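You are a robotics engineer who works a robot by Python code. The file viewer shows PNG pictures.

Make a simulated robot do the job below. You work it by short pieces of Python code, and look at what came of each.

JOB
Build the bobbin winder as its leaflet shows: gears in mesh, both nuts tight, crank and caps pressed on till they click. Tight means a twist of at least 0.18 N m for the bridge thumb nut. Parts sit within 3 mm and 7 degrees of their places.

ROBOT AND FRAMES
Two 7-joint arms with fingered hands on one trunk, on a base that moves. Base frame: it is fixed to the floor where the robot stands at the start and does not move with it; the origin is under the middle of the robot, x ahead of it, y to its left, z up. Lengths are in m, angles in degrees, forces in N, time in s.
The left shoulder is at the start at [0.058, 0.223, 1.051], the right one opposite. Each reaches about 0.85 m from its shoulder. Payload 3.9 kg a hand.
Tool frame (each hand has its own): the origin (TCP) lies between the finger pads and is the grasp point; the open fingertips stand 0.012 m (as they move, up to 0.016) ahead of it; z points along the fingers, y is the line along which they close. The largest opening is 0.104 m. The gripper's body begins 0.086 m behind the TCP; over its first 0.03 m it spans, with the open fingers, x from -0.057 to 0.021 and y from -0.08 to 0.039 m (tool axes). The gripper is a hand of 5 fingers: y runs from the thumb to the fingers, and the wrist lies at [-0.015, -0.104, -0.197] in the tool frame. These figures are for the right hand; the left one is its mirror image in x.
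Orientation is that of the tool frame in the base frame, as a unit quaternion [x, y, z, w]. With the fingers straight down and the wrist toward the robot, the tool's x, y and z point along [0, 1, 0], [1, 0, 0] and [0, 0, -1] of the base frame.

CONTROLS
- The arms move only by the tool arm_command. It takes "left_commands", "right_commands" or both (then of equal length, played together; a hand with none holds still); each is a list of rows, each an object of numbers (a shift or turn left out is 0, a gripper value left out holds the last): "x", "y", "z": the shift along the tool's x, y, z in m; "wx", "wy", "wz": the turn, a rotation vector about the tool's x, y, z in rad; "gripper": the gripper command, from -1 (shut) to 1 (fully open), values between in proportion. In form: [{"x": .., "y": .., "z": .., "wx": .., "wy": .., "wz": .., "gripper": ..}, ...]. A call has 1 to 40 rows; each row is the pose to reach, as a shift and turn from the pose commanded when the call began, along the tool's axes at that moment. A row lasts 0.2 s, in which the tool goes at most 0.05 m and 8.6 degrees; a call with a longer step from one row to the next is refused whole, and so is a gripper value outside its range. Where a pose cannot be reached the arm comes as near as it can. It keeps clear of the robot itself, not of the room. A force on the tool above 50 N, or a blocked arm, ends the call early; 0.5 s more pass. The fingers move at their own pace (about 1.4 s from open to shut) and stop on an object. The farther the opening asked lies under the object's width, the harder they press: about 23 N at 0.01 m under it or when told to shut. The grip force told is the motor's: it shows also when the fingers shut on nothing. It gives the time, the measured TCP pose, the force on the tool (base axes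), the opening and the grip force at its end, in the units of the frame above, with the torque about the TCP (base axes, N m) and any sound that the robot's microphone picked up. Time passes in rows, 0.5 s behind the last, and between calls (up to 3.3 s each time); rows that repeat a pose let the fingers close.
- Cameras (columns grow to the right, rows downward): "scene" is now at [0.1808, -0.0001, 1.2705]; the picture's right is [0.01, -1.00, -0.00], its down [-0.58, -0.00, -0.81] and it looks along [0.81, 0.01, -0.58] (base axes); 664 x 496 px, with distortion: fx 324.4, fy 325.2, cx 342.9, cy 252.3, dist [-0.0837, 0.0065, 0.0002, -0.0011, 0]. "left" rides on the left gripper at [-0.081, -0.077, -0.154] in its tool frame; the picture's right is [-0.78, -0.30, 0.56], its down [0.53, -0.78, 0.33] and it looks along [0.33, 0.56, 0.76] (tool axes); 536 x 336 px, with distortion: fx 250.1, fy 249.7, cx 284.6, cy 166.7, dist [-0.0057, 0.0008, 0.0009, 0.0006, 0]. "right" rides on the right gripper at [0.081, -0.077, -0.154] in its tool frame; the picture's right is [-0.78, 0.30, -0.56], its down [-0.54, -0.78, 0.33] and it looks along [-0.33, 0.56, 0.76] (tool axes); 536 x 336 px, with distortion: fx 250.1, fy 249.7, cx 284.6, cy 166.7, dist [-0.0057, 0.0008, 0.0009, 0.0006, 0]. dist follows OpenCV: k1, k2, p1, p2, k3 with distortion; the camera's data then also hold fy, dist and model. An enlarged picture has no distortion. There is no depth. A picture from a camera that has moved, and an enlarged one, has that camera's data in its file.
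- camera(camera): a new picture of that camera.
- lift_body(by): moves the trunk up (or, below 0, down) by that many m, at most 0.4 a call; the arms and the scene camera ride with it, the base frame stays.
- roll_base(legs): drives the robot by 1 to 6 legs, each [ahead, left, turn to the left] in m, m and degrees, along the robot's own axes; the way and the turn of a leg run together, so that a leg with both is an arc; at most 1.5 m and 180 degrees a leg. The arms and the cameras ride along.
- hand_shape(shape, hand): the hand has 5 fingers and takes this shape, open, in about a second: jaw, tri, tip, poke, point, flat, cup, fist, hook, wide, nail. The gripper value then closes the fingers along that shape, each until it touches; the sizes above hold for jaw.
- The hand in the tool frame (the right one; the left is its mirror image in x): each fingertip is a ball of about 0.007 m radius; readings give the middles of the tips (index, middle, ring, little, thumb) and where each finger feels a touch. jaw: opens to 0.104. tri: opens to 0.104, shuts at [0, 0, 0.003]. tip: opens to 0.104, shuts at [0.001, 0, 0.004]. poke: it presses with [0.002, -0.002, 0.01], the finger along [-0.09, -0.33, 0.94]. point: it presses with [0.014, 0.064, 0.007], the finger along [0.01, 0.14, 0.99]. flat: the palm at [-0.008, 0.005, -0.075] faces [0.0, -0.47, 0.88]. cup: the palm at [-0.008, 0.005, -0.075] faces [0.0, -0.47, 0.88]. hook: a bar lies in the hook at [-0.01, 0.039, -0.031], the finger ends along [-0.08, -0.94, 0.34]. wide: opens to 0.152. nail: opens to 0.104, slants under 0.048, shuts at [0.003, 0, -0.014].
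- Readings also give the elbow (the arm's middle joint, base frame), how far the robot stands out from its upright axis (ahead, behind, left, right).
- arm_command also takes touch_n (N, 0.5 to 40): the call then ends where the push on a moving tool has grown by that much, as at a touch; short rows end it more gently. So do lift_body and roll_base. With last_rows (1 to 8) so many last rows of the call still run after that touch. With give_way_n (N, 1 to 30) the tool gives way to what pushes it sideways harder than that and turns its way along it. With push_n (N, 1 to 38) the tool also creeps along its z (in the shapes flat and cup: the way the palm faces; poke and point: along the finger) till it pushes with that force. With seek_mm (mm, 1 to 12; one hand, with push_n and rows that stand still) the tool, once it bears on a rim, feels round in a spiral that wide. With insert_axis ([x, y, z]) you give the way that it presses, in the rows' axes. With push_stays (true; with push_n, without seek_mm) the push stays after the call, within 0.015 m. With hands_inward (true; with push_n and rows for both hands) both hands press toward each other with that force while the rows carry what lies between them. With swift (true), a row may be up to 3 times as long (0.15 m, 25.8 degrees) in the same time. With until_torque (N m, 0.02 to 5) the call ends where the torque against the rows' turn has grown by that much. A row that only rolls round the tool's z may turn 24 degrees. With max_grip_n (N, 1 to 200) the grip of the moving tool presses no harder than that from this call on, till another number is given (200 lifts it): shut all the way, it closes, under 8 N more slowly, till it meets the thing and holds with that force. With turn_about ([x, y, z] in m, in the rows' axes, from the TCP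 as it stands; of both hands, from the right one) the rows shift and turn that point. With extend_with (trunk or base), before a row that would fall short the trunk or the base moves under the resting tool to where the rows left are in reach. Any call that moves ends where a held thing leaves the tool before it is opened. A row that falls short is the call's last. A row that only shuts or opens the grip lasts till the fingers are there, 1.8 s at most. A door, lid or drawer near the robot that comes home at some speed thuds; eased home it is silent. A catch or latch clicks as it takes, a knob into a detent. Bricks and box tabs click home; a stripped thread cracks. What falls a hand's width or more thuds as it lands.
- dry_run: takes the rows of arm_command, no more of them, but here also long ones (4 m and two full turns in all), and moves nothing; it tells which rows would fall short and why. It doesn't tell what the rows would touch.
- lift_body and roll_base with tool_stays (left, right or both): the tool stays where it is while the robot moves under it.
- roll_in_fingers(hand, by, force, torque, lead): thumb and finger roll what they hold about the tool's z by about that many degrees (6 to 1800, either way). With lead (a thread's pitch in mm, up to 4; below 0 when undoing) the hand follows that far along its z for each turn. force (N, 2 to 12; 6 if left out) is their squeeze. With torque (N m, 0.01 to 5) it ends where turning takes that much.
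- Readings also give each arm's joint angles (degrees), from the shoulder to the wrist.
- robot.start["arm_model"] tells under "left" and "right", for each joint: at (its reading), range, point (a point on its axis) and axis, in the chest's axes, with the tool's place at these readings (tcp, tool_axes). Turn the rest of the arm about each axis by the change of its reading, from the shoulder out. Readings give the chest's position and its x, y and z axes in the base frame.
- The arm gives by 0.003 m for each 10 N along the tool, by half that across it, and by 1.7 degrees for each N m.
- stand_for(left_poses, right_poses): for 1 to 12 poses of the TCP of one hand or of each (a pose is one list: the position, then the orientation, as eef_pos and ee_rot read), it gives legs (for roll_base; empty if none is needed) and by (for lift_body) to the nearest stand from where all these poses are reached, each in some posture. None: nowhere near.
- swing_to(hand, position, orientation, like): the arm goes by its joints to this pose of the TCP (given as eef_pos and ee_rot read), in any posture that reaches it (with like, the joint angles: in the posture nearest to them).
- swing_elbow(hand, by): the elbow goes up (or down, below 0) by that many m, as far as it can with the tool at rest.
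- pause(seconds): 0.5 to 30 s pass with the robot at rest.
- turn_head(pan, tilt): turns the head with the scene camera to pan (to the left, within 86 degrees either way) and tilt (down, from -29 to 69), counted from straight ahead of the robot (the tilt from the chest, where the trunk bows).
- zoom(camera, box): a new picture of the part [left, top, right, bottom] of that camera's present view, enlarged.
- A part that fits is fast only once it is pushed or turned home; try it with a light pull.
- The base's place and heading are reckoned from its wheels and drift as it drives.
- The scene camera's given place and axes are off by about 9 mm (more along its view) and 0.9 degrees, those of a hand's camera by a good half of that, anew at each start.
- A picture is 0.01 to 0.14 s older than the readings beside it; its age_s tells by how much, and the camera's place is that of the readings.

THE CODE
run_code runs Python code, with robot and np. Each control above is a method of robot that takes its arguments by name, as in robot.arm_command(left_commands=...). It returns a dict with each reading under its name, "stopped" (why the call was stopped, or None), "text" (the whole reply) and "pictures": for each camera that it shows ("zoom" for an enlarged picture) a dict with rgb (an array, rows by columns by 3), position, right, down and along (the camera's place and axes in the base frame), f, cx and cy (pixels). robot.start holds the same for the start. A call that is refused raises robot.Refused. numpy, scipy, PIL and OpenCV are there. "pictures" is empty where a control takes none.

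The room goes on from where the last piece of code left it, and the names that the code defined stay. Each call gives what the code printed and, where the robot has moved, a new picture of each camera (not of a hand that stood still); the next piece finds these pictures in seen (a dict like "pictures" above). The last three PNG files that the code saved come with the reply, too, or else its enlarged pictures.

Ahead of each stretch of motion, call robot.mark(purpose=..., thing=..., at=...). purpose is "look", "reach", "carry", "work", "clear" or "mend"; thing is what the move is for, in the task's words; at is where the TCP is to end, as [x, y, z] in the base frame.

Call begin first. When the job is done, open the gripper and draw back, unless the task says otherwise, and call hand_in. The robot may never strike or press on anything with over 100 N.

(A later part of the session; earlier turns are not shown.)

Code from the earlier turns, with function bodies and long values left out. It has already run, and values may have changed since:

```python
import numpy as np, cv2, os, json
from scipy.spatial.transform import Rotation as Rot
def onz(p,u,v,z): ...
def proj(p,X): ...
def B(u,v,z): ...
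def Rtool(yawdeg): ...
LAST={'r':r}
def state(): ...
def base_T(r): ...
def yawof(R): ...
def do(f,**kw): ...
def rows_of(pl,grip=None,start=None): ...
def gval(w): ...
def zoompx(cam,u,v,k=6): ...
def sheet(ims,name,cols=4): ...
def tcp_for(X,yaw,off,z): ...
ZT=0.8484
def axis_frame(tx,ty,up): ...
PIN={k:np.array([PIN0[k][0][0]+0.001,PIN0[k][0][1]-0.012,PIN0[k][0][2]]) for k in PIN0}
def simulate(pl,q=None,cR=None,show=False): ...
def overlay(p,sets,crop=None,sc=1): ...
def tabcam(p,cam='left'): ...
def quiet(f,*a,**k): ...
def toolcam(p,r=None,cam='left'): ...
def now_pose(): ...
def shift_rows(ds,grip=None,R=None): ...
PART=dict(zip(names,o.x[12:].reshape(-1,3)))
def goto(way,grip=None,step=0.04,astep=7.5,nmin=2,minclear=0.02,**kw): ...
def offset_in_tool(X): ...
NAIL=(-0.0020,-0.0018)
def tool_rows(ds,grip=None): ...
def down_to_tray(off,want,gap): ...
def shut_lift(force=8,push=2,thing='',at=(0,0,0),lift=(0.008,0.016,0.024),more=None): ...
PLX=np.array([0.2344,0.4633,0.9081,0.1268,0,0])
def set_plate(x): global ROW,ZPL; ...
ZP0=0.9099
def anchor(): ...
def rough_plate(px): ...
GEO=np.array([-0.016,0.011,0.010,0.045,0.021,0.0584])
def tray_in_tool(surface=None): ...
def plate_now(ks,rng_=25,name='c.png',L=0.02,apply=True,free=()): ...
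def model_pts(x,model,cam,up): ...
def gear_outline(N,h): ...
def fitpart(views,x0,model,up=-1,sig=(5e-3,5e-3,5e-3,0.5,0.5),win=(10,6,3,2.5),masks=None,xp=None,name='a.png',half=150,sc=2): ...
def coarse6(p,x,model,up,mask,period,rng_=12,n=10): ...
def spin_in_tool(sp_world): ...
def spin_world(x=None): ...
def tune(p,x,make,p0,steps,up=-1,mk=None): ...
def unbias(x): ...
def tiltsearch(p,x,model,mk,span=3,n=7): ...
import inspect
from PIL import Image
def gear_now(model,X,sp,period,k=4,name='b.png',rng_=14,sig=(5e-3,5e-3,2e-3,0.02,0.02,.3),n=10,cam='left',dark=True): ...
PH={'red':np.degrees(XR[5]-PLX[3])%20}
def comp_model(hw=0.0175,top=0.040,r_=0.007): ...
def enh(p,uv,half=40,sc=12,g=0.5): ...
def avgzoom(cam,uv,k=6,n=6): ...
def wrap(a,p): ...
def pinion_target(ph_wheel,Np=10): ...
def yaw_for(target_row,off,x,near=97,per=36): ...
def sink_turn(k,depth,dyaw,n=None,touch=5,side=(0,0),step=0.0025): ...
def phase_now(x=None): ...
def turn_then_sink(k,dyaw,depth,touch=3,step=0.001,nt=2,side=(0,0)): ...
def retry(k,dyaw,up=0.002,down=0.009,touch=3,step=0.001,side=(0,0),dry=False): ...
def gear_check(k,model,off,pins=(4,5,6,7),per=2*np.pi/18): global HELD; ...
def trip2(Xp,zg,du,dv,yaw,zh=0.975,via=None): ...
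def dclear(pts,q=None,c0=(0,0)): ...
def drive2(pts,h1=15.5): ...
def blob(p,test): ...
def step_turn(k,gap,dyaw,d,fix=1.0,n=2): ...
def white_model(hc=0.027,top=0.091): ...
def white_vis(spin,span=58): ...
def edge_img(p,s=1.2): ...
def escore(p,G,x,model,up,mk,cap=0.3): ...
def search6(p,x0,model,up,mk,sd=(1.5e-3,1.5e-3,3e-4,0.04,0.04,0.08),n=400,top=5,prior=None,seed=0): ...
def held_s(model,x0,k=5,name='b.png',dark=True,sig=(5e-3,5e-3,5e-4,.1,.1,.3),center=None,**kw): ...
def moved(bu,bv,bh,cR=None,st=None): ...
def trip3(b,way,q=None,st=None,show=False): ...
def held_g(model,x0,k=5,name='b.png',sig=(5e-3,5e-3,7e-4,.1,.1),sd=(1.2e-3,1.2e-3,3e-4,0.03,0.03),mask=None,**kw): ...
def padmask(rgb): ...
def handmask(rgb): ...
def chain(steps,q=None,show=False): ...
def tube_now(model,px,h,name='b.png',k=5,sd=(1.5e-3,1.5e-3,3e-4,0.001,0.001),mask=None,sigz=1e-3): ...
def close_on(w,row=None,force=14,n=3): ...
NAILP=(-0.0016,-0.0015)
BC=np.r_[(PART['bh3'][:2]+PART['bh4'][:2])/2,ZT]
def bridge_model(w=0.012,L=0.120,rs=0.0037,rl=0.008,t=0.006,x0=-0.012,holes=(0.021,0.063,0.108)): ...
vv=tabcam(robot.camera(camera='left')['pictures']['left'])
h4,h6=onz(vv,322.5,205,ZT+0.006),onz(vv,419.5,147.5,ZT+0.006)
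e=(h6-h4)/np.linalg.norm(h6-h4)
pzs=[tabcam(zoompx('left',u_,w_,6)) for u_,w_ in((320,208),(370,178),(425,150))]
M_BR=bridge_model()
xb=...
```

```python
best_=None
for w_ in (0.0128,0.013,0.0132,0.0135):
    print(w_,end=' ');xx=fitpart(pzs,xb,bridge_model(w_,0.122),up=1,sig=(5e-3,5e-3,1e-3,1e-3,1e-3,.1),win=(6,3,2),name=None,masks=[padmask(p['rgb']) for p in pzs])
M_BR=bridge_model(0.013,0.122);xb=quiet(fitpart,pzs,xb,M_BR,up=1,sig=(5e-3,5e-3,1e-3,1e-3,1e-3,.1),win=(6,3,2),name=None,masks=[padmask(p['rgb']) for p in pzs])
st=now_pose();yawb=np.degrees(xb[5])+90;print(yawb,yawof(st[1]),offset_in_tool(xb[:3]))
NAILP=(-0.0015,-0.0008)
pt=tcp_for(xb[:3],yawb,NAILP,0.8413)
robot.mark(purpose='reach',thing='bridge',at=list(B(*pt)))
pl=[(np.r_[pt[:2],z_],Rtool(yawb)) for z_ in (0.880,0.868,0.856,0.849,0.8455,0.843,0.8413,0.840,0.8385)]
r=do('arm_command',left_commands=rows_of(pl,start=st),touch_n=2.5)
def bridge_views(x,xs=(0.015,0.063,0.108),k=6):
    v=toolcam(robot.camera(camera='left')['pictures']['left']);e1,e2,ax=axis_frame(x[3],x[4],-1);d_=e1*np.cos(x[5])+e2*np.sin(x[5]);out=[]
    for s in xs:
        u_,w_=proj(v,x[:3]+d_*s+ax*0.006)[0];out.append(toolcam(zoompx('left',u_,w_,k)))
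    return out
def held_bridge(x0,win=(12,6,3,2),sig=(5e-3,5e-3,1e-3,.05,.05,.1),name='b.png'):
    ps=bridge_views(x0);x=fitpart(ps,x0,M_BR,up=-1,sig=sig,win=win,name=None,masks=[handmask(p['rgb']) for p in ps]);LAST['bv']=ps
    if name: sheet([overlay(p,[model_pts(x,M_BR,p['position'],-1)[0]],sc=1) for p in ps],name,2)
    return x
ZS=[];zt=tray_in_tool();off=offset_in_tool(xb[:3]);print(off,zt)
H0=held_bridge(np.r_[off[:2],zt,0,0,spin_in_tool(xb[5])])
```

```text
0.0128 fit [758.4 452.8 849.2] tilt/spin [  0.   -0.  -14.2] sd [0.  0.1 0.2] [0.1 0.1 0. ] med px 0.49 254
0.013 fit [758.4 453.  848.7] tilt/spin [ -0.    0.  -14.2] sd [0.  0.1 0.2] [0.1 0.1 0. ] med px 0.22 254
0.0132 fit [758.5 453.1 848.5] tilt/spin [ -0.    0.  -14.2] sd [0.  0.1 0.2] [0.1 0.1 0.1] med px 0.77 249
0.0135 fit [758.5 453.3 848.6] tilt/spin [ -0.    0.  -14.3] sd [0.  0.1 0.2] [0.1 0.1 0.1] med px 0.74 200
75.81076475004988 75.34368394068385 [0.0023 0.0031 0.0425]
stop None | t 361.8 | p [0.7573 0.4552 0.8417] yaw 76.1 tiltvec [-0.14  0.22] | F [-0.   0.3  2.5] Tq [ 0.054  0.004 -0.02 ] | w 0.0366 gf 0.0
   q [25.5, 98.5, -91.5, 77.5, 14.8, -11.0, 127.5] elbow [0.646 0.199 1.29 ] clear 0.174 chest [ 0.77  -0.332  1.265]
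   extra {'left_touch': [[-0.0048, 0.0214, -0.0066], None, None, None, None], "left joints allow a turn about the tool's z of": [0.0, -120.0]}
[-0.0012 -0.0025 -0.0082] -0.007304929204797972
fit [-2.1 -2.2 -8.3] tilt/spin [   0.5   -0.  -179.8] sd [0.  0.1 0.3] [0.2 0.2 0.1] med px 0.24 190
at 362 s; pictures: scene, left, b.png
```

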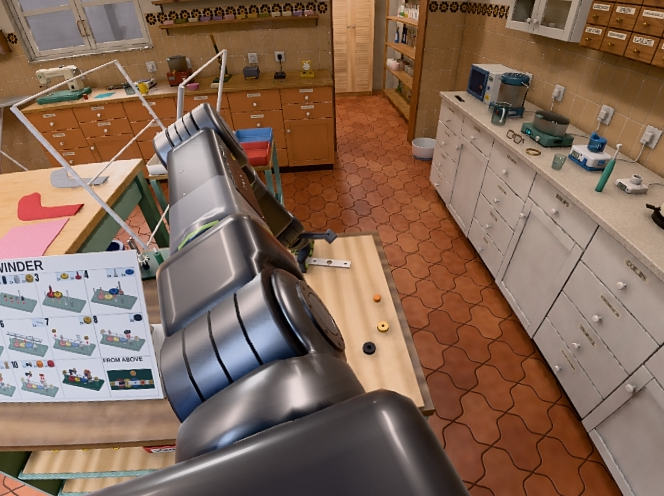

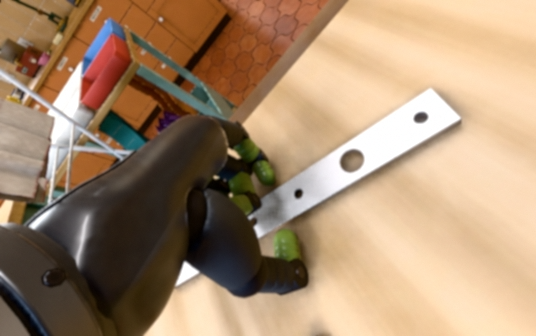

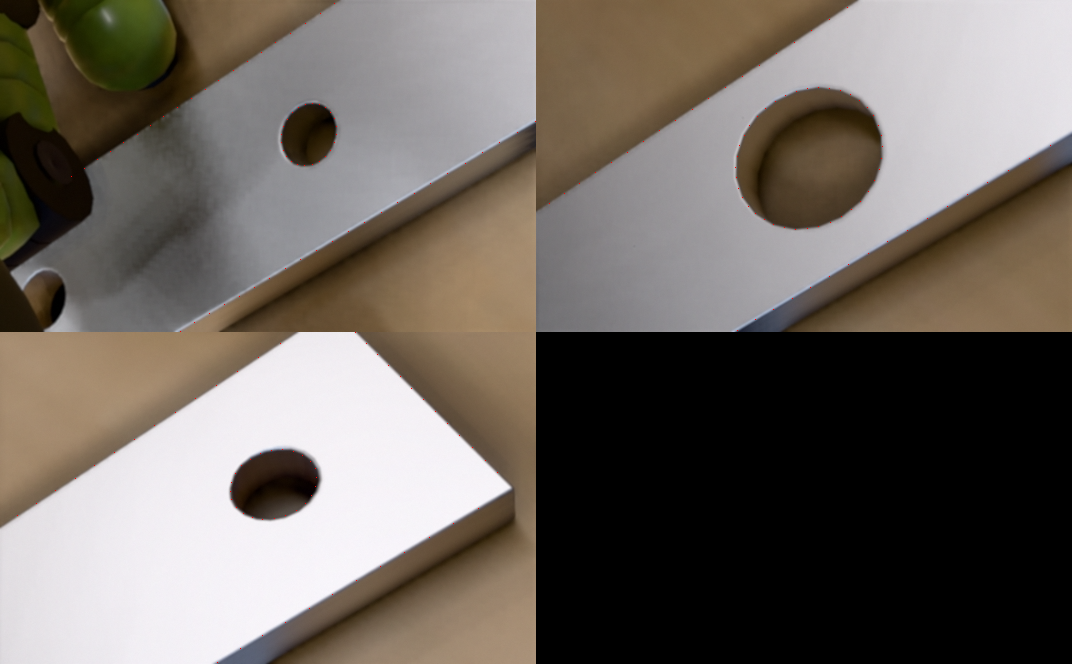

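```python
r=do('arm_command',left_commands=[{'gripper':-1}]*3,max_grip_n=14,push_n=3);print(r['left_fingertips'])
H1=held_bridge(H0,name=None)
assert r['left_touch'][0] is not None and r['left_touch'][4] is not None and r['left_gripper_force']>6
robot.mark(purpose='carry',thing='bridge',at=list(B(PLX[0],PLX[1],0.896)))
r=do('arm_command',left_commands=shift_rows([(0,0,0.004),(0,0,0.010),(0,0,0.018)]));print(r['left_fingertips'])
H2=held_bridge(H1,win=(20,10,5,3,2),sig=(5e-3,5e-3,3e-3,.1,.1,.1))
```

```text
stop None | t 364.0 | p [0.7573 0.4544 0.8416] yaw 76.1 tiltvec [-0.13  0.1 ] | F [ 0.1 -0.3  3.6] Tq [ 0.022 -0.    -0.02 ] | w 0.0211 gf 13.9
   q [25.6, 98.6, -91.7, 77.6, 14.7, -11.0, 127.6] elbow [0.65  0.203 1.293] clear 0.174 chest [ 0.77  -0.332  1.265]
   extra {'left_mean force': [-0.26, -0.21, 2.97], 'left_touch': [[0.0, 0.0122, -0.0097], None, None, None, [0.0005, -0.0128, -0.0093]], 'right_mean force': [0.04, 0.22, 0.02], "left joints allow a turn about the tool's z of": [0.0, -120.0]}
[[-0.0025, 0.0162, -0.0132], [0.0084, -0.0031, -0.057], [0.0243, -0.0059, -0.064], [0.0358, -0.0055, -0.0703], [-0.0027, -0.0196, -0.0154]]
fit [-2.6 -2.1 -8.2] tilt/spin [   0.5    0.2 -179.9] sd [0.  0.1 0.3] [0.2 0.2 0.1] med px 0.24 187
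stop None | t 365.0 | p [0.7578 0.4557 0.8575] yaw 76.1 tiltvec [-0.13  0.1 ] | F [-0.2  0.9 -1. ] Tq [ 0.035 -0.027  0.01 ] | w 0.0197 gf 13.5
   q [22.3, 101.0, -87.8, 79.8, 19.1, -11.0, 123.6] elbow [0.646 0.201 1.305] clear 0.179 chest [ 0.77  -0.332  1.265]
   extra {'left_touch': [[0.0001, 0.0118, -0.0094], None, None, None, [-0.0004, -0.0136, -0.009]], "left joints allow a turn about the tool's z of": [10.0, -120.0]}
[[-0.0041, 0.0169, -0.013], [0.0092, -0.0022, -0.0584], [0.0246, -0.0057, -0.0655], [0.0372, -0.0044, -0.0711], [-0.0024, -0.0193, -0.0132]]
fit [-2.6 -2.4 -7.4] tilt/spin [  -0.1    1.6 -178.9] sd [0.  0.2 0.3] [0.2 0.2 0.1] med px 0.23 153
at 365 s; pictures: scene, left, b.png
```

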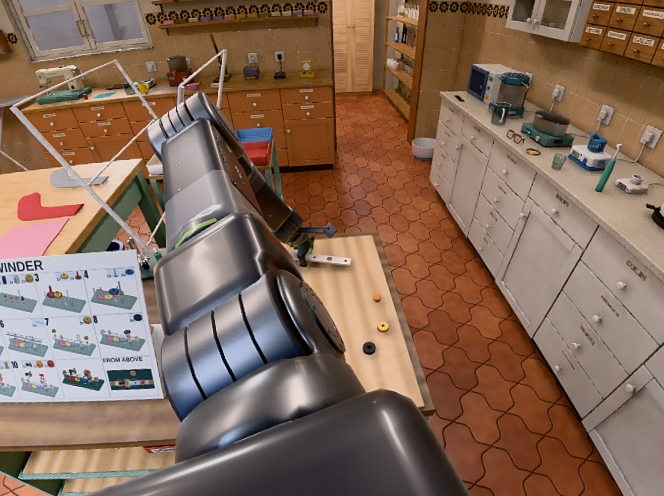

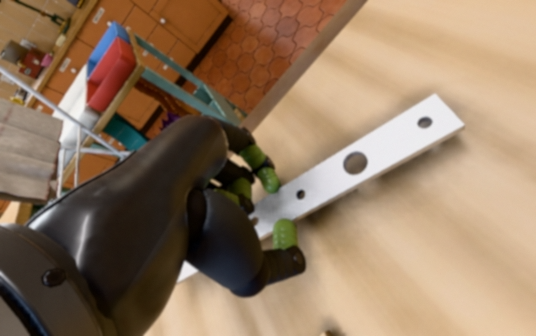

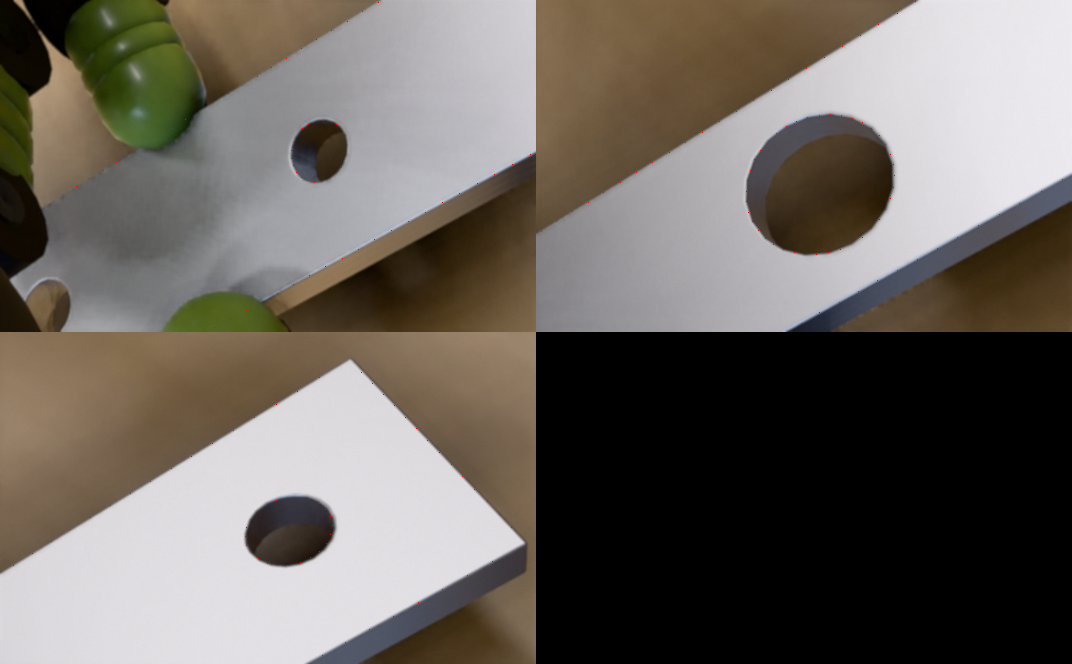

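```python
u,v,h=base_T(state())
r=goto([((u-0.09,v+0.788,0.992),96)],step=0.025,astep=4)
HELD=held_bridge(H2,win=(30,20,10,5,3,2),sig=(5e-3,5e-3,3e-3,.1,.1,.1))
```

```text
plan: rows 8 q [ -8. 124. -72.  90.  56.  -7. 120.] clear 0.183 max dq 5.8
stop None | t 367.2 | p [0.7103 0.4652 0.9905] yaw 96.0 tiltvec [0. 0.] | F [-0.1 -0.2 -1.6] Tq [-0.    -0.022 -0.01 ] | w 0.0197 gf 13.8
   q [-7.8, 123.6, -72.5, 89.9, 55.5, -6.4, 120.2] elbow [0.7   0.174 1.427] clear 0.23 chest [ 0.771 -0.332  1.265]
   extra {'left_touch': [[-0.0004, 0.0126, -0.0092], None, None, None, [-0.0002, -0.0143, -0.0091]], "left joints allow a turn about the tool's z of": [110.0, -10.0]}
fit [-2.5 -2.3 -7.2] tilt/spin [  -0.3    2.4 -178.8] sd [0.  0.2 0.3] [0.2 0.2 0.1] med px 0.23 193
at 367 s; pictures: scene, left, b.png
```

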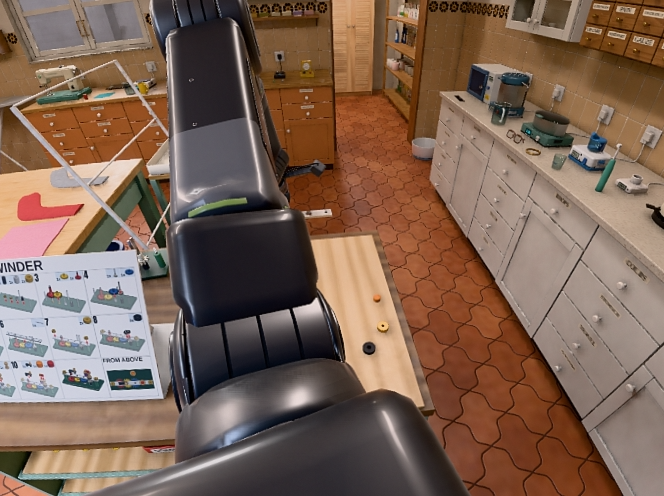

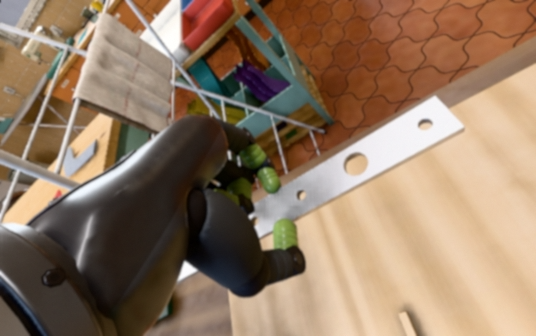

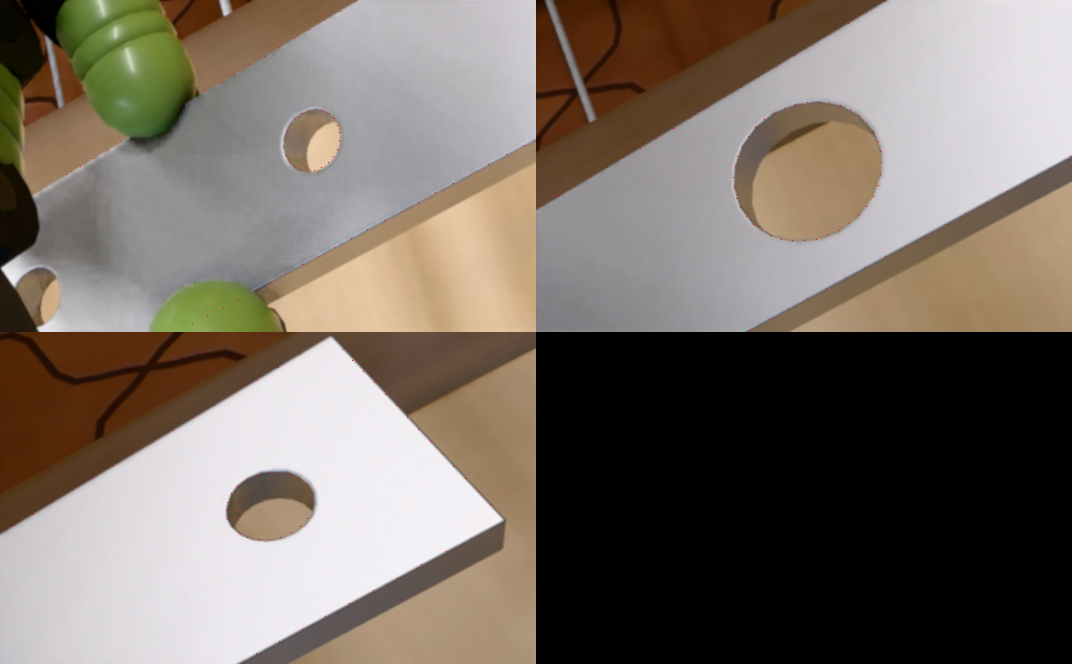

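```python
r=drive2([(0.335,-0.322)])
HELD=held_bridge(HELD,win=(30,20,10,5,3,2),sig=(5e-3,5e-3,3e-3,.1,.1,.1))
vv=tabcam(robot.camera(camera='left')['pictures']['left'])
print({k:proj(vv,PIN[k])[0].round(0) for k in PIN})
Image.fromarray(vv['rgb']).resize((1072,672),Image.LANCZOS).save('now.png')
```

```text
stop None | t 370.9 | p [0.2562 0.4691 0.9913] yaw 95.7 tiltvec [0. 0.] | F [ 0.3  0.8 -0.3] Tq [ 0.018 -0.014 -0.01 ] | w 0.0197 gf 14.4
   q [-7.9, 123.6, -72.4, 89.9, 55.5, -6.4, 120.2] elbow [0.243 0.178 1.428] clear 0.102 chest [ 0.313 -0.329  1.263]
   extra {'left_touch': [[-0.0007, 0.012, -0.0092], None, None, None, [-0.0009, -0.0138, -0.008]]}
   base [ 0.345  -0.3229 15.6864] min clear 0.101
fit [-3.6 -2.2 -8.2] tilt/spin [  -1.1    2.7 -180.7] sd [0.1 0.4 0.6] [0.6 0.5 0.3] med px 0.77 73
{1: array([231., 274.]), 2: array([275., 258.]), 3: array([296., 240.]), 4: array([329., 221.]), 5: array([370., 204.]), 6: array([407., 171.]), 7: array([303., 173.])}
at 371 s; pictures: scene, right, left, b.png, now.png
```

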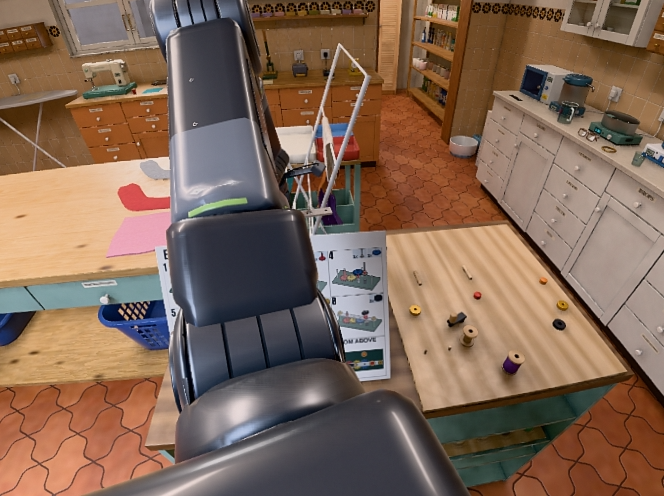

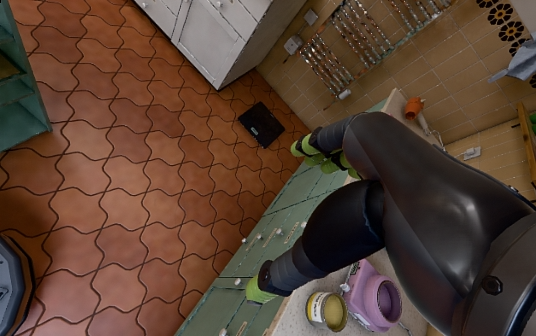

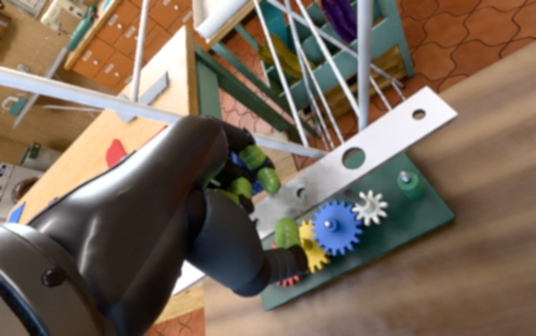

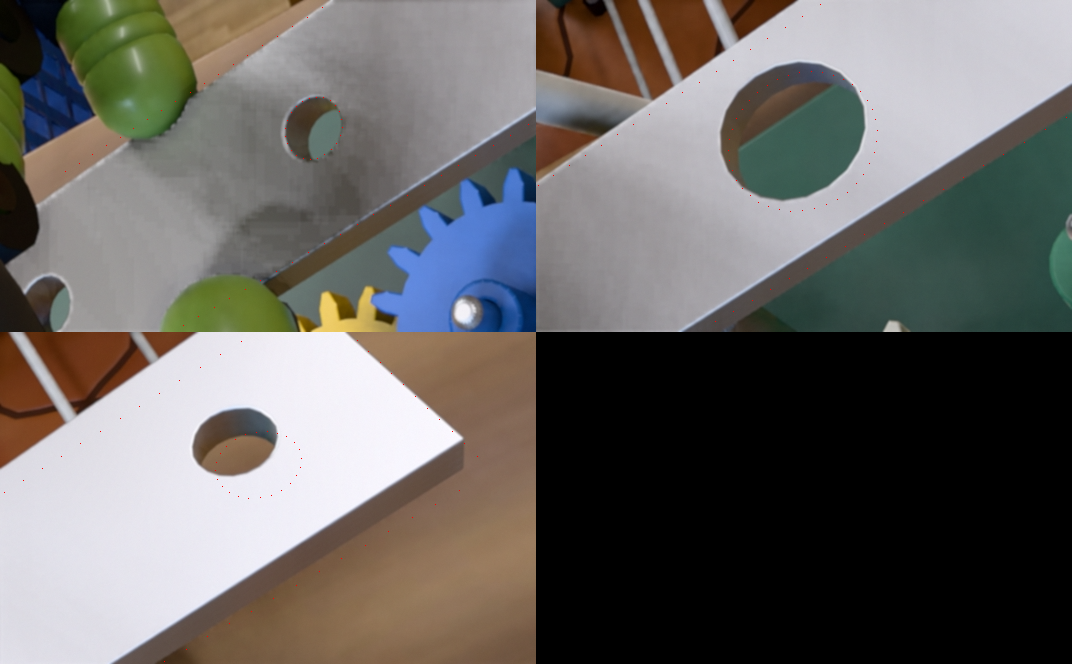

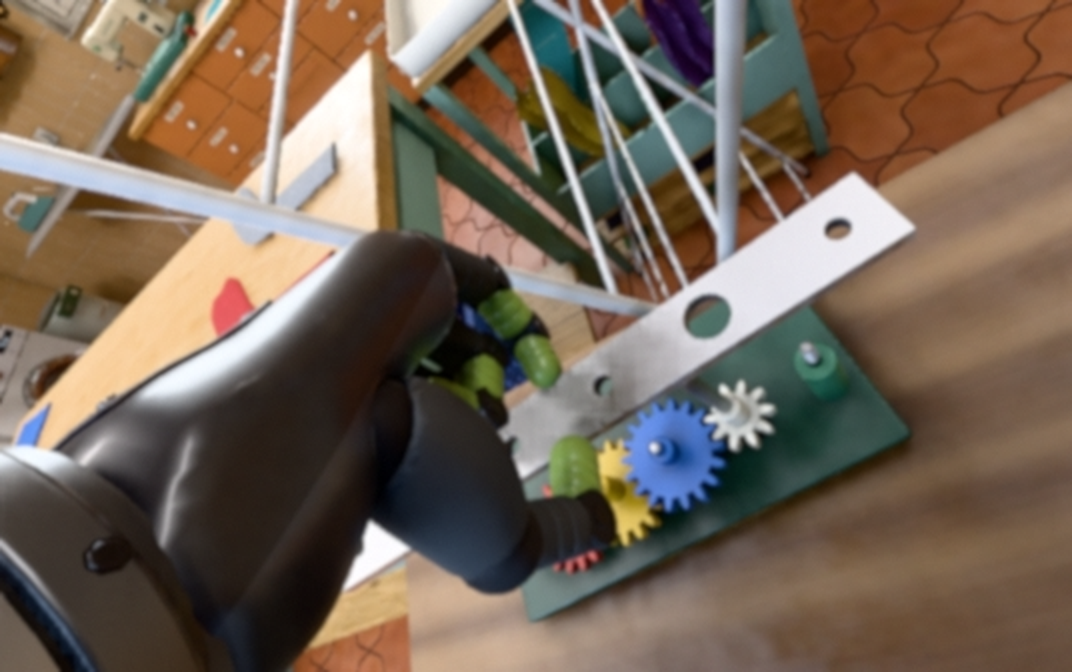

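```python
def bridge_now(x0,sd=(1e-3,1e-3,7e-4,0.02,0.03,0.03),name='b.png',n=500):
    v=toolcam(robot.camera(camera='left')['pictures']['left']);uv=proj(v,model_pts(np.array(x0),M_BR,v['position'],-1)[0]);u_,w_=(uv.min(0)+uv.max(0))/2
    p=toolcam(zoompx('left',u_,w_,2));x=search6(p,x0,M_BR,-1,handmask(p['rgb']),sd=sd,n=n,top=3)
    return held_bridge(x,win=(6,3,2),sig=(5e-3,5e-3,2e-3,.1,.1,.1),name=name)
HELD=bridge_now(np.r_[-0.0025,-0.0023,-0.0072,0,0.045,np.radians(-182)])
rough_plate({4:(327,224),6:(403,174)})
plate_now([4,6],L=0.005)
```

```text
search [np.float64(0.907), np.float64(0.907), np.float64(0.907)]
fit [-3.4 -2.4 -6.9] tilt/spin [  -1.1    1.6 -182.5] sd [0.  0.2 0.4] [0.2 0.2 0.1] med px 0.25 181
   rough [0.2351 0.4675] 7.4862743659964135
   plate [0.2349 0.4683 0.9091] row 7.15 tilt [0.   0.01] moved [-0.2  0.9 -0.8] resid [-0.4  0.3  0.2 -0.3 -1.  -0.6  0.   0. ]
at 371 s; pictures: b.png, c.png
```

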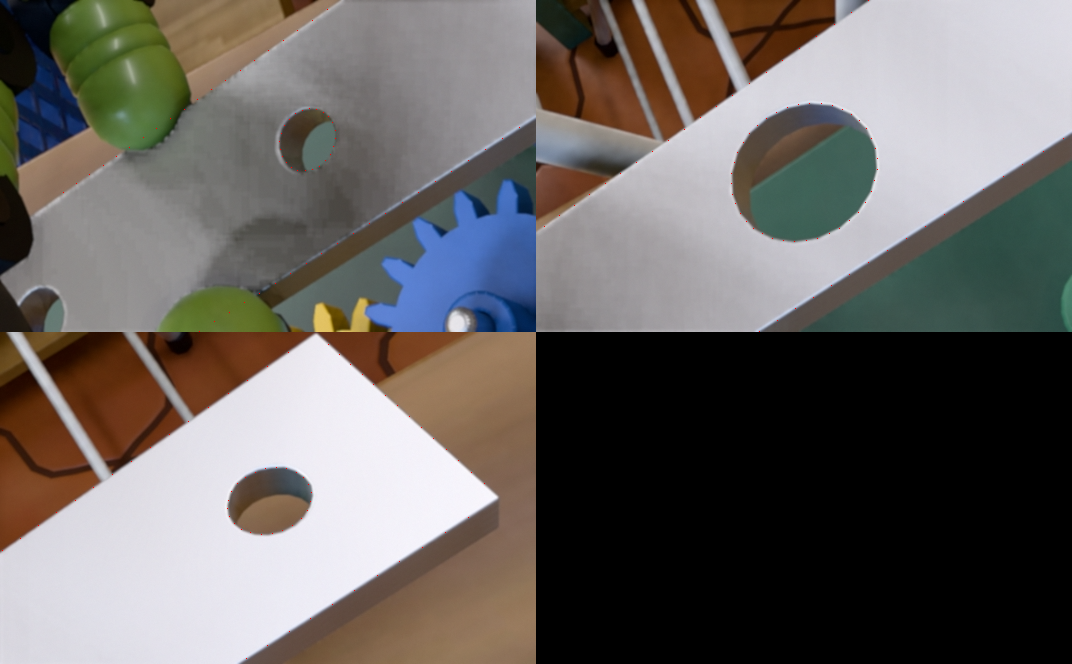

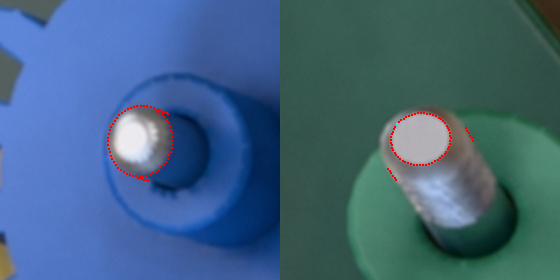

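```python
anchor()
BB=np.radians([0.4,0.1])
def br_axes(x):
    e1,e2,ax=axis_frame(x[3]-BB[0],x[4]-BB[1],-1);return e1*np.cos(x[5])+e2*np.sin(x[5]),ax
def br_pose(x,zb,off=(0,0),dyaw=0,pitch=0):
    d_,ax=br_axes(x);a=PLX[3]+np.radians(dyaw);w1=np.array([np.cos(a),np.sin(a),0]);w3=np.array([0,0,1.]);W=np.stack([w1,np.cross(w3,w1),w3],1)
    W=Rot.from_rotvec(W[:,1]*np.radians(pitch)).as_matrix()@W
    R=W@np.stack([d_,np.cross(ax,d_),ax],1).T;return np.array([PLX[0]+off[0],PLX[1]+off[1],zb])-R@x[:3],R
def br_report(x=None):
    x=HELD if x is None else x;p,R=now_pose();d_,ax=br_axes(x);c=p+R@x[:3];dw=R@d_;Rr=Rot.from_rotvec([0,0,-PLX[3]]).as_matrix()
    for k,s in((1,-0.108),(2,-0.063),(4,0.021),(6,0.108)): print('   pin',k,'- hole, row frame (mm)',(Rr@(PIN[k]-(c+dw*s))*1e3).round(2))
    print('   yaw err %.2f pitch %.2f roll %.2f'%(np.degrees(np.arctan2(dw[1],dw[0])-PLX[3]),np.degrees(dw[2]),np.degrees((Rr@R@ax)[1])))
print(GEO)
robot.mark(purpose='carry',thing='bridge',at=list(B(PLX[0],PLX[1],0.896)))
r=goto([br_pose(HELD,0.976)],step=0.008,astep=1.2)
HELD=bridge_now(HELD)
Image.fromarray(robot.camera(camera='left')['pictures']['left']['rgb']).resize((1072,672),Image.LANCZOS).save('now.png')
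plate_now([4,6],L=0.005);br_report()
```

```text
reframed: base [ 0.3444 -0.3232 15.3333] tcp [0.2605 0.4694 0.9913]
[-0.016   0.011   0.01    0.045   0.021   0.0584]
   plan: rows 7 q [ -2. 120. -79.  86.  52.  -3. 119.] clear 0.099 max dq 1.2
stop None | t 372.8 | p [0.2357 0.4707 0.969 ] yaw 94.3 tiltvec [ 1.38 -1.18] | F [-0.2 -0.1 -1.3] Tq [-0.018  0.014  0.02 ] | w 0.0195 gf 13.5
   q [-1.6, 119.4, -78.8, 86.1, 52.9, -3.0, 118.7] elbow [0.224 0.182 1.408] clear 0.099 chest [ 0.313 -0.329  1.263]
   extra {'left_touch': [[0.0011, 0.0111, -0.0088], None, None, None, [-0.0015, -0.0144, -0.0077]], "left joints allow a turn about the tool's z of": [90.0, -10.0]}
   search [np.float64(0.905), np.float64(0.905), np.float64(0.904)]
fit [-2.6 -2.5 -7. ] tilt/spin [  -1.5    2.6 -183.3] sd [0.  0.2 0.4] [0.3 0.2 0.1] med px 0.23 174
   plate [0.2389 0.4699 0.9102] row 6.74 tilt [ 0. -0.] moved [-0.3  1.2  1.1] resid [ 0.2 -0.1 -0.1  0.1  0.4 -0.1  0.  -0. ] 
   pin 1 - hole, row frame (mm) [  0.32   1.52 -58.23]
   pin 2 - hole, row frame (mm) [  0.34   0.87 -84.25]
   pin 4 - hole, row frame (mm) [  0.37  -0.34 -66.41]
   pin 6 - hole, row frame (mm) [  0.4   -1.6  -53.51]
   yaw err 0.83 pitch -1.25 roll -0.58
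at 373 s; pictures: scene, left, b.png, now.png, c.png
```

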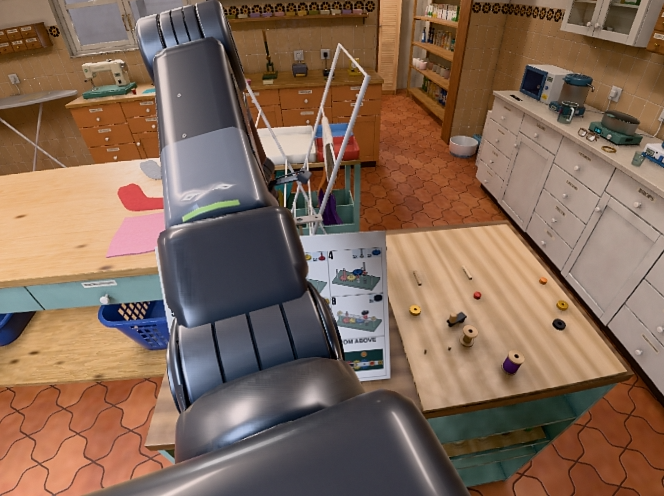

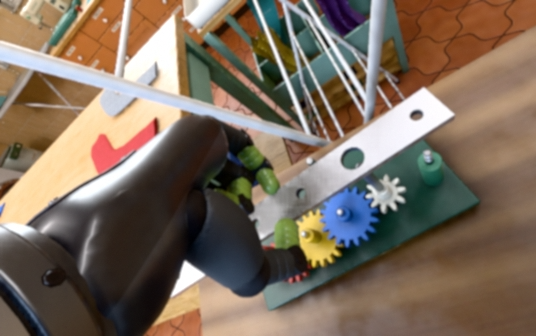

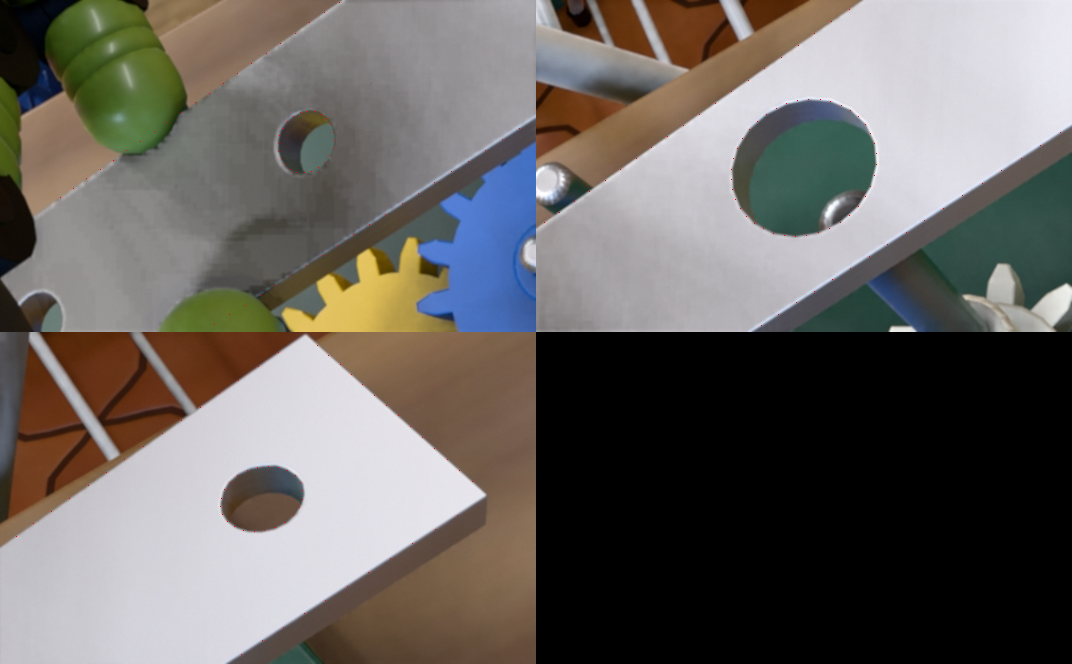

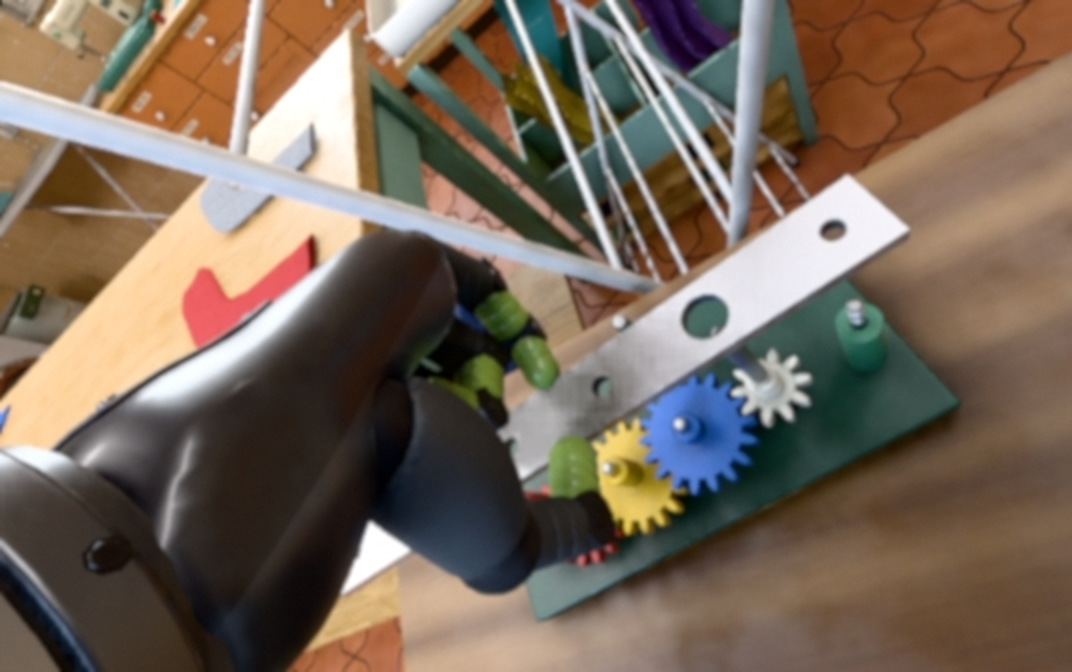

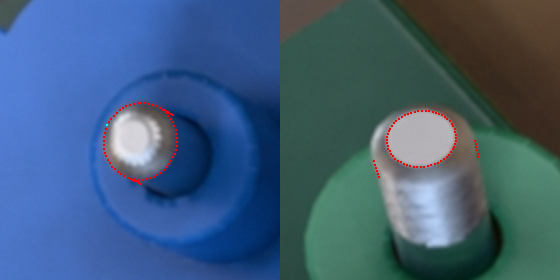

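```python
plate_now([3,4,6,7],L=0.004,name=None);br_report()
def brmask(p,x=None,grow=0.0015):
    """mask of the held bridge in a table-frame picture"""
    x=HELD if x is None else x;pp,R=now_pose();d_,ax=br_axes(x);c=pp+R@x[:3];dw=R@d_;aw=R@ax;sw=np.cross(aw,dw)
    C=[c+dw*a+sw*b*(0.013+grow)+aw*h for a in(-0.06,0.124) for b in(-1,1) for h in(-0.001,0.007)]
    m=np.zeros(p['rgb'].shape[:2],np.uint8);cv2.fillConvexPoly(m,cv2.convexHull(np.round(proj(p,np.array(C))).astype(np.int32)),1);return m>0
def near_half(g,spin,az,span=75):
    ang=np.arctan2(g[1][:,1],g[1][:,0])+spin;k=np.abs(wrap(ang-az,2*np.pi))<np.radians(span);return ('p',g[1][k],g[2][k])
TRK=[]
for k,g,zb,sp,per in((3,gear_outline(18,0.0175),0.8629,np.radians(PH['yellow'])+PLX[3],2*np.pi/18),(4,gear_outline(18,0.0175),0.8724,np.radians(PH['blue'])+PLX[3],2*np.pi/18),(5,gear_outline(10,0.008),0.8819,np.radians(23),2*np.pi/10)):
    X=np.r_[PIN[k][:2],zb+PLX[2]-ZP0];v_=tabcam(robot.camera(camera='left')['pictures']['left']);p=tabcam(zoompx('left',*proj(v_,X+[0,-0.008,0.012])[0],5));mk=handmask(p['rgb'])|brmask(p)
    x=coarse6(p,np.r_[X,0,0,sp],[g],1,mk,per,4,14);x[:3]=X
    m=[near_half(g,x[5],PLX[3]-np.pi/2-(0.3 if k==3 else 0),62 if k==3 else 70)]
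    x=fitpart([p],x,m,up=1,sig=(2e-3,2e-3,1e-5,1e-4,1e-4,.1),win=(5,3,2),name=None,masks=[mk]);print('   off pin',((x[:3]-X)*1e3).round(2))
    P3,Q3=model_pts(x,m,p['position'],1);Rr=Rot.from_rotvec([0,0,-PLX[3]]).as_matrix();TRK.append(((P3-PLX[:3])@Rr.T,(Q3-P3)@Rr.T/1e-4))
M_TRK=[('p',np.vstack([a for a,b in TRK]),np.vstack([b for a,b in TRK]))]
def track_plate(name='c.png',apply=True,sigz=8e-4):
    v_=tabcam(robot.camera(camera='left')['pictures']['left']);x0=np.r_[PLX[:2],PLX[2],0,0,PLX[3]];ps=[]
    for a,b in TRK: ps.append(tabcam(zoompx('left',*proj(v_,model_pts(x0,[('p',a,b)],v_['position'],1)[0]).mean(0),6)))
    mks=[handmask(p['rgb'])|brmask(p) for p in ps]
    x0=search6(ps[1],x0,M_TRK,1,mks[1],sd=(1.2e-3,1.2e-3,1e-4,1e-5,1e-5,1e-4),n=150,top=2)
    x=fitpart(ps,x0,M_TRK,up=1,sig=(3e-3,3e-3,sigz,2e-3,2e-3,0.003),win=(4,2.5),name=None,masks=mks,xp=np.r_[x0[:2],ZP0,0,0,PLX[3]])
    if name: sheet([overlay(p,[model_pts(x,M_TRK,p['position'],1)[0]],sc=1) for p in ps],name,2)
    print('   moved',((x[:3]-PLX[:3])*1e3).round(2),'row %.2f'%np.degrees(x[5]))
    if apply: set_plate(np.r_[x[:3],x[5],0,0])
    return x
x=track_plate(apply=False)
```

```text
plate [0.2389 0.4699 0.9102] row 6.74 tilt [ 0.01 -0.  ] moved [-0.  0. -0.] resid [-0.2 -0.2  0.4  0.3 -0.2 -0.   0.1 -0.1  0.3  0.   0.1 -0. ] 
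   pin 1 - hole, row frame (mm) [  0.31   1.51 -58.26]
   pin 2 - hole, row frame (mm) [  0.33   0.87 -84.28]
   pin 4 - hole, row frame (mm) [  0.36  -0.33 -66.44]
   pin 6 - hole, row frame (mm) [  0.39  -1.58 -53.54]
   yaw err 0.82 pitch -1.25 roll -0.58
fit [217.9 467.  863.2] tilt/spin [ 0.  -0.   4.1] sd [0.2 0.1 0. ] [0.  0.  0.5] med px 0.19 50
   off pin [-0.16 -0.37 -0.  ]
fit [259.7 472.4 872.7] tilt/spin [ 0.  -0.   8.1] sd [0.1 0.1 0. ] [0.  0.  0.2] med px 0.05 77
   off pin [-0.08  0.09 -0.  ]
fit [301.2 477.1 882.2] tilt/spin [-0.  -0.  23.6] sd [0.2 0.1 0. ] [0.  0.  0.5] med px 0.28 37
   off pin [-0.23 -0.18  0.  ]
   search [np.float64(0.767), np.float64(0.767)]
fit [238.9 469.9 910. ] tilt/spin [-0.   0.   6.8] sd [0.1 0.1 0.3] [0.1 0.1 0.1] med px 0.2 271
   moved [-0.03  0.06 -0.15] row 6.76
at 373 s; pictures: c.png
```

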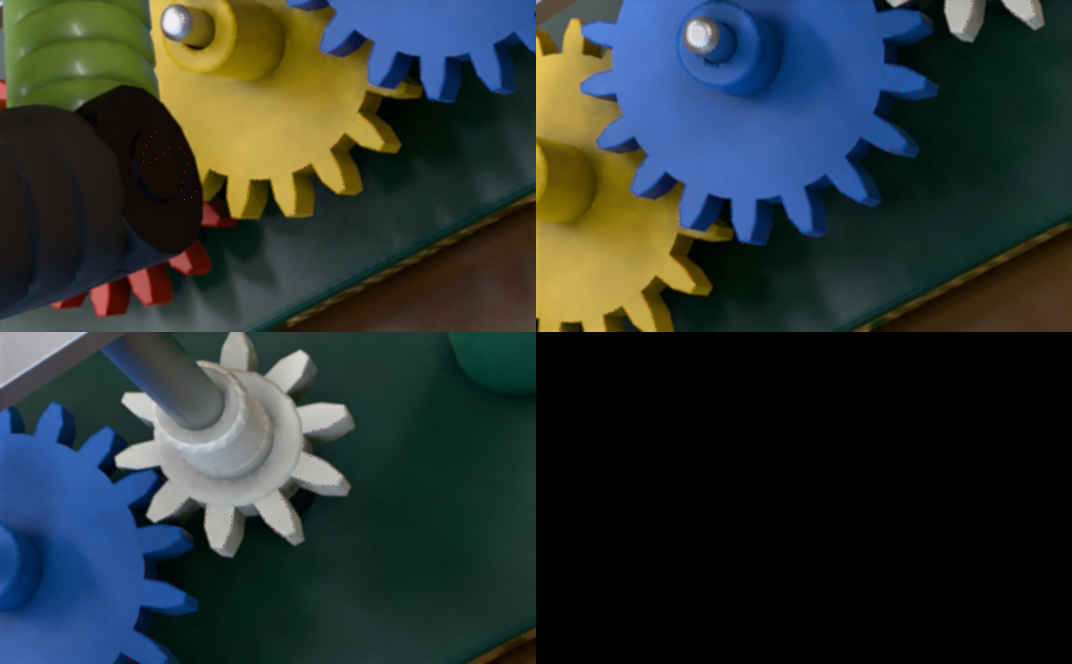

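```python
def br_move(zb,pitch=0,step=0.005,touch=2,nfix=2,off=(0,0),zs=None,dyaw=0):
    st=now_pose();p1,R1=br_pose(HELD,zb,off=off,pitch=pitch,dyaw=dyaw);n=max(nfix+1,int(np.ceil(abs(p1[2]-st[0][2])/step)));w=Rot.from_matrix(R1@st[1].T).as_rotvec();pl=[]
    ss=np.r_[np.linspace(0,1,n+1)[1:]] if zs is None else np.array(zs)/abs(p1[2]-st[0][2])
    for i,s in enumerate(ss):
        f=min(1,(i+1)/nfix);pl.append((np.r_[st[0][:2]+(p1-st[0])[:2]*f,st[0][2]+(p1-st[0])[2]*s],Rot.from_rotvec(w*f).as_matrix()@st[1]))
    q,m,mx=simulate(pl);print('   plan',len(pl),q.round(0),m,mx,'shift',((p1-st[0])*1e3).round(1),'turn',np.degrees(w).round(2));assert m>0.02
    return do('arm_command',left_commands=rows_of(pl,start=st),touch_n=touch)
r=br_move(0.9275,pitch=1.3)
HELD=bridge_now(HELD)
x=track_plate();br_report()
```

```text
plan 10 [  5. 112. -81.  82.  48.  -7. 118.] 0.077 1.0 shift [  0.4  -0.  -49.6] turn [-0.6  -0.02 -0.8 ]
stop stopped in row 10 (left hand): the force on the tool changed by as much as was asked; the commanded pose now lies on the row's line, as far along as the tool got | t 375.7 | p [0.2367 0.4701 0.9216] yaw 93.3 tiltvec [ 1.9  -1.88] | F [-0.6 -0.2  0.5] Tq [ 0.01   0.027 -0.01 ] | w 0.0199 gf 13.9
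   q [7.8, 111.8, -83.2, 82.3, 48.5, -6.6, 117.0] elbow [0.201 0.192 1.367] clear 0.076 chest [ 0.313 -0.329  1.263]
   extra {'left_touch': [[0.0018, 0.0116, -0.0089], None, None, None, [0.0011, -0.0134, -0.0072]], "left joints allow a turn about the tool's z of": [80.0, -80.0], 'stopped in row 10 (left hand)': "the force on the tool changed by as much as was asked; the commanded pose now lies on the row's line, as far along as the tool got"}
   search [np.float64(0.865), np.float64(0.865), np.float64(0.865)]
fit [-1.4 -2.4 -7.3] tilt/spin [  -1.     6.5 -178.9] sd [0.1 0.2 0.3] [0.3 0.2 0.1] med px 0.24 155
   search [np.float64(0.592), np.float64(0.592)]
fit [238.9 469.7 910.2] tilt/spin [-0.  -0.   6.8] sd [0.1 0.1 0.2] [0.1 0.1 0.1] med px 0.33 202
   moved [-0.03 -0.17  0.  ] row 6.83
   pin 1 - hole, row frame (mm) [  0.19  -7.82 -17.77]
   pin 2 - hole, row frame (mm) [  0.47  -4.33 -41.16]
   pin 4 - hole, row frame (mm) [  0.99   2.17 -18.42]
   pin 6 - hole, row frame (mm) [ 1.53  8.9  -0.44]
   yaw err -4.45 pitch -4.60 roll 0.32
at 376 s; pictures: scene, left, b.png, c.png
```

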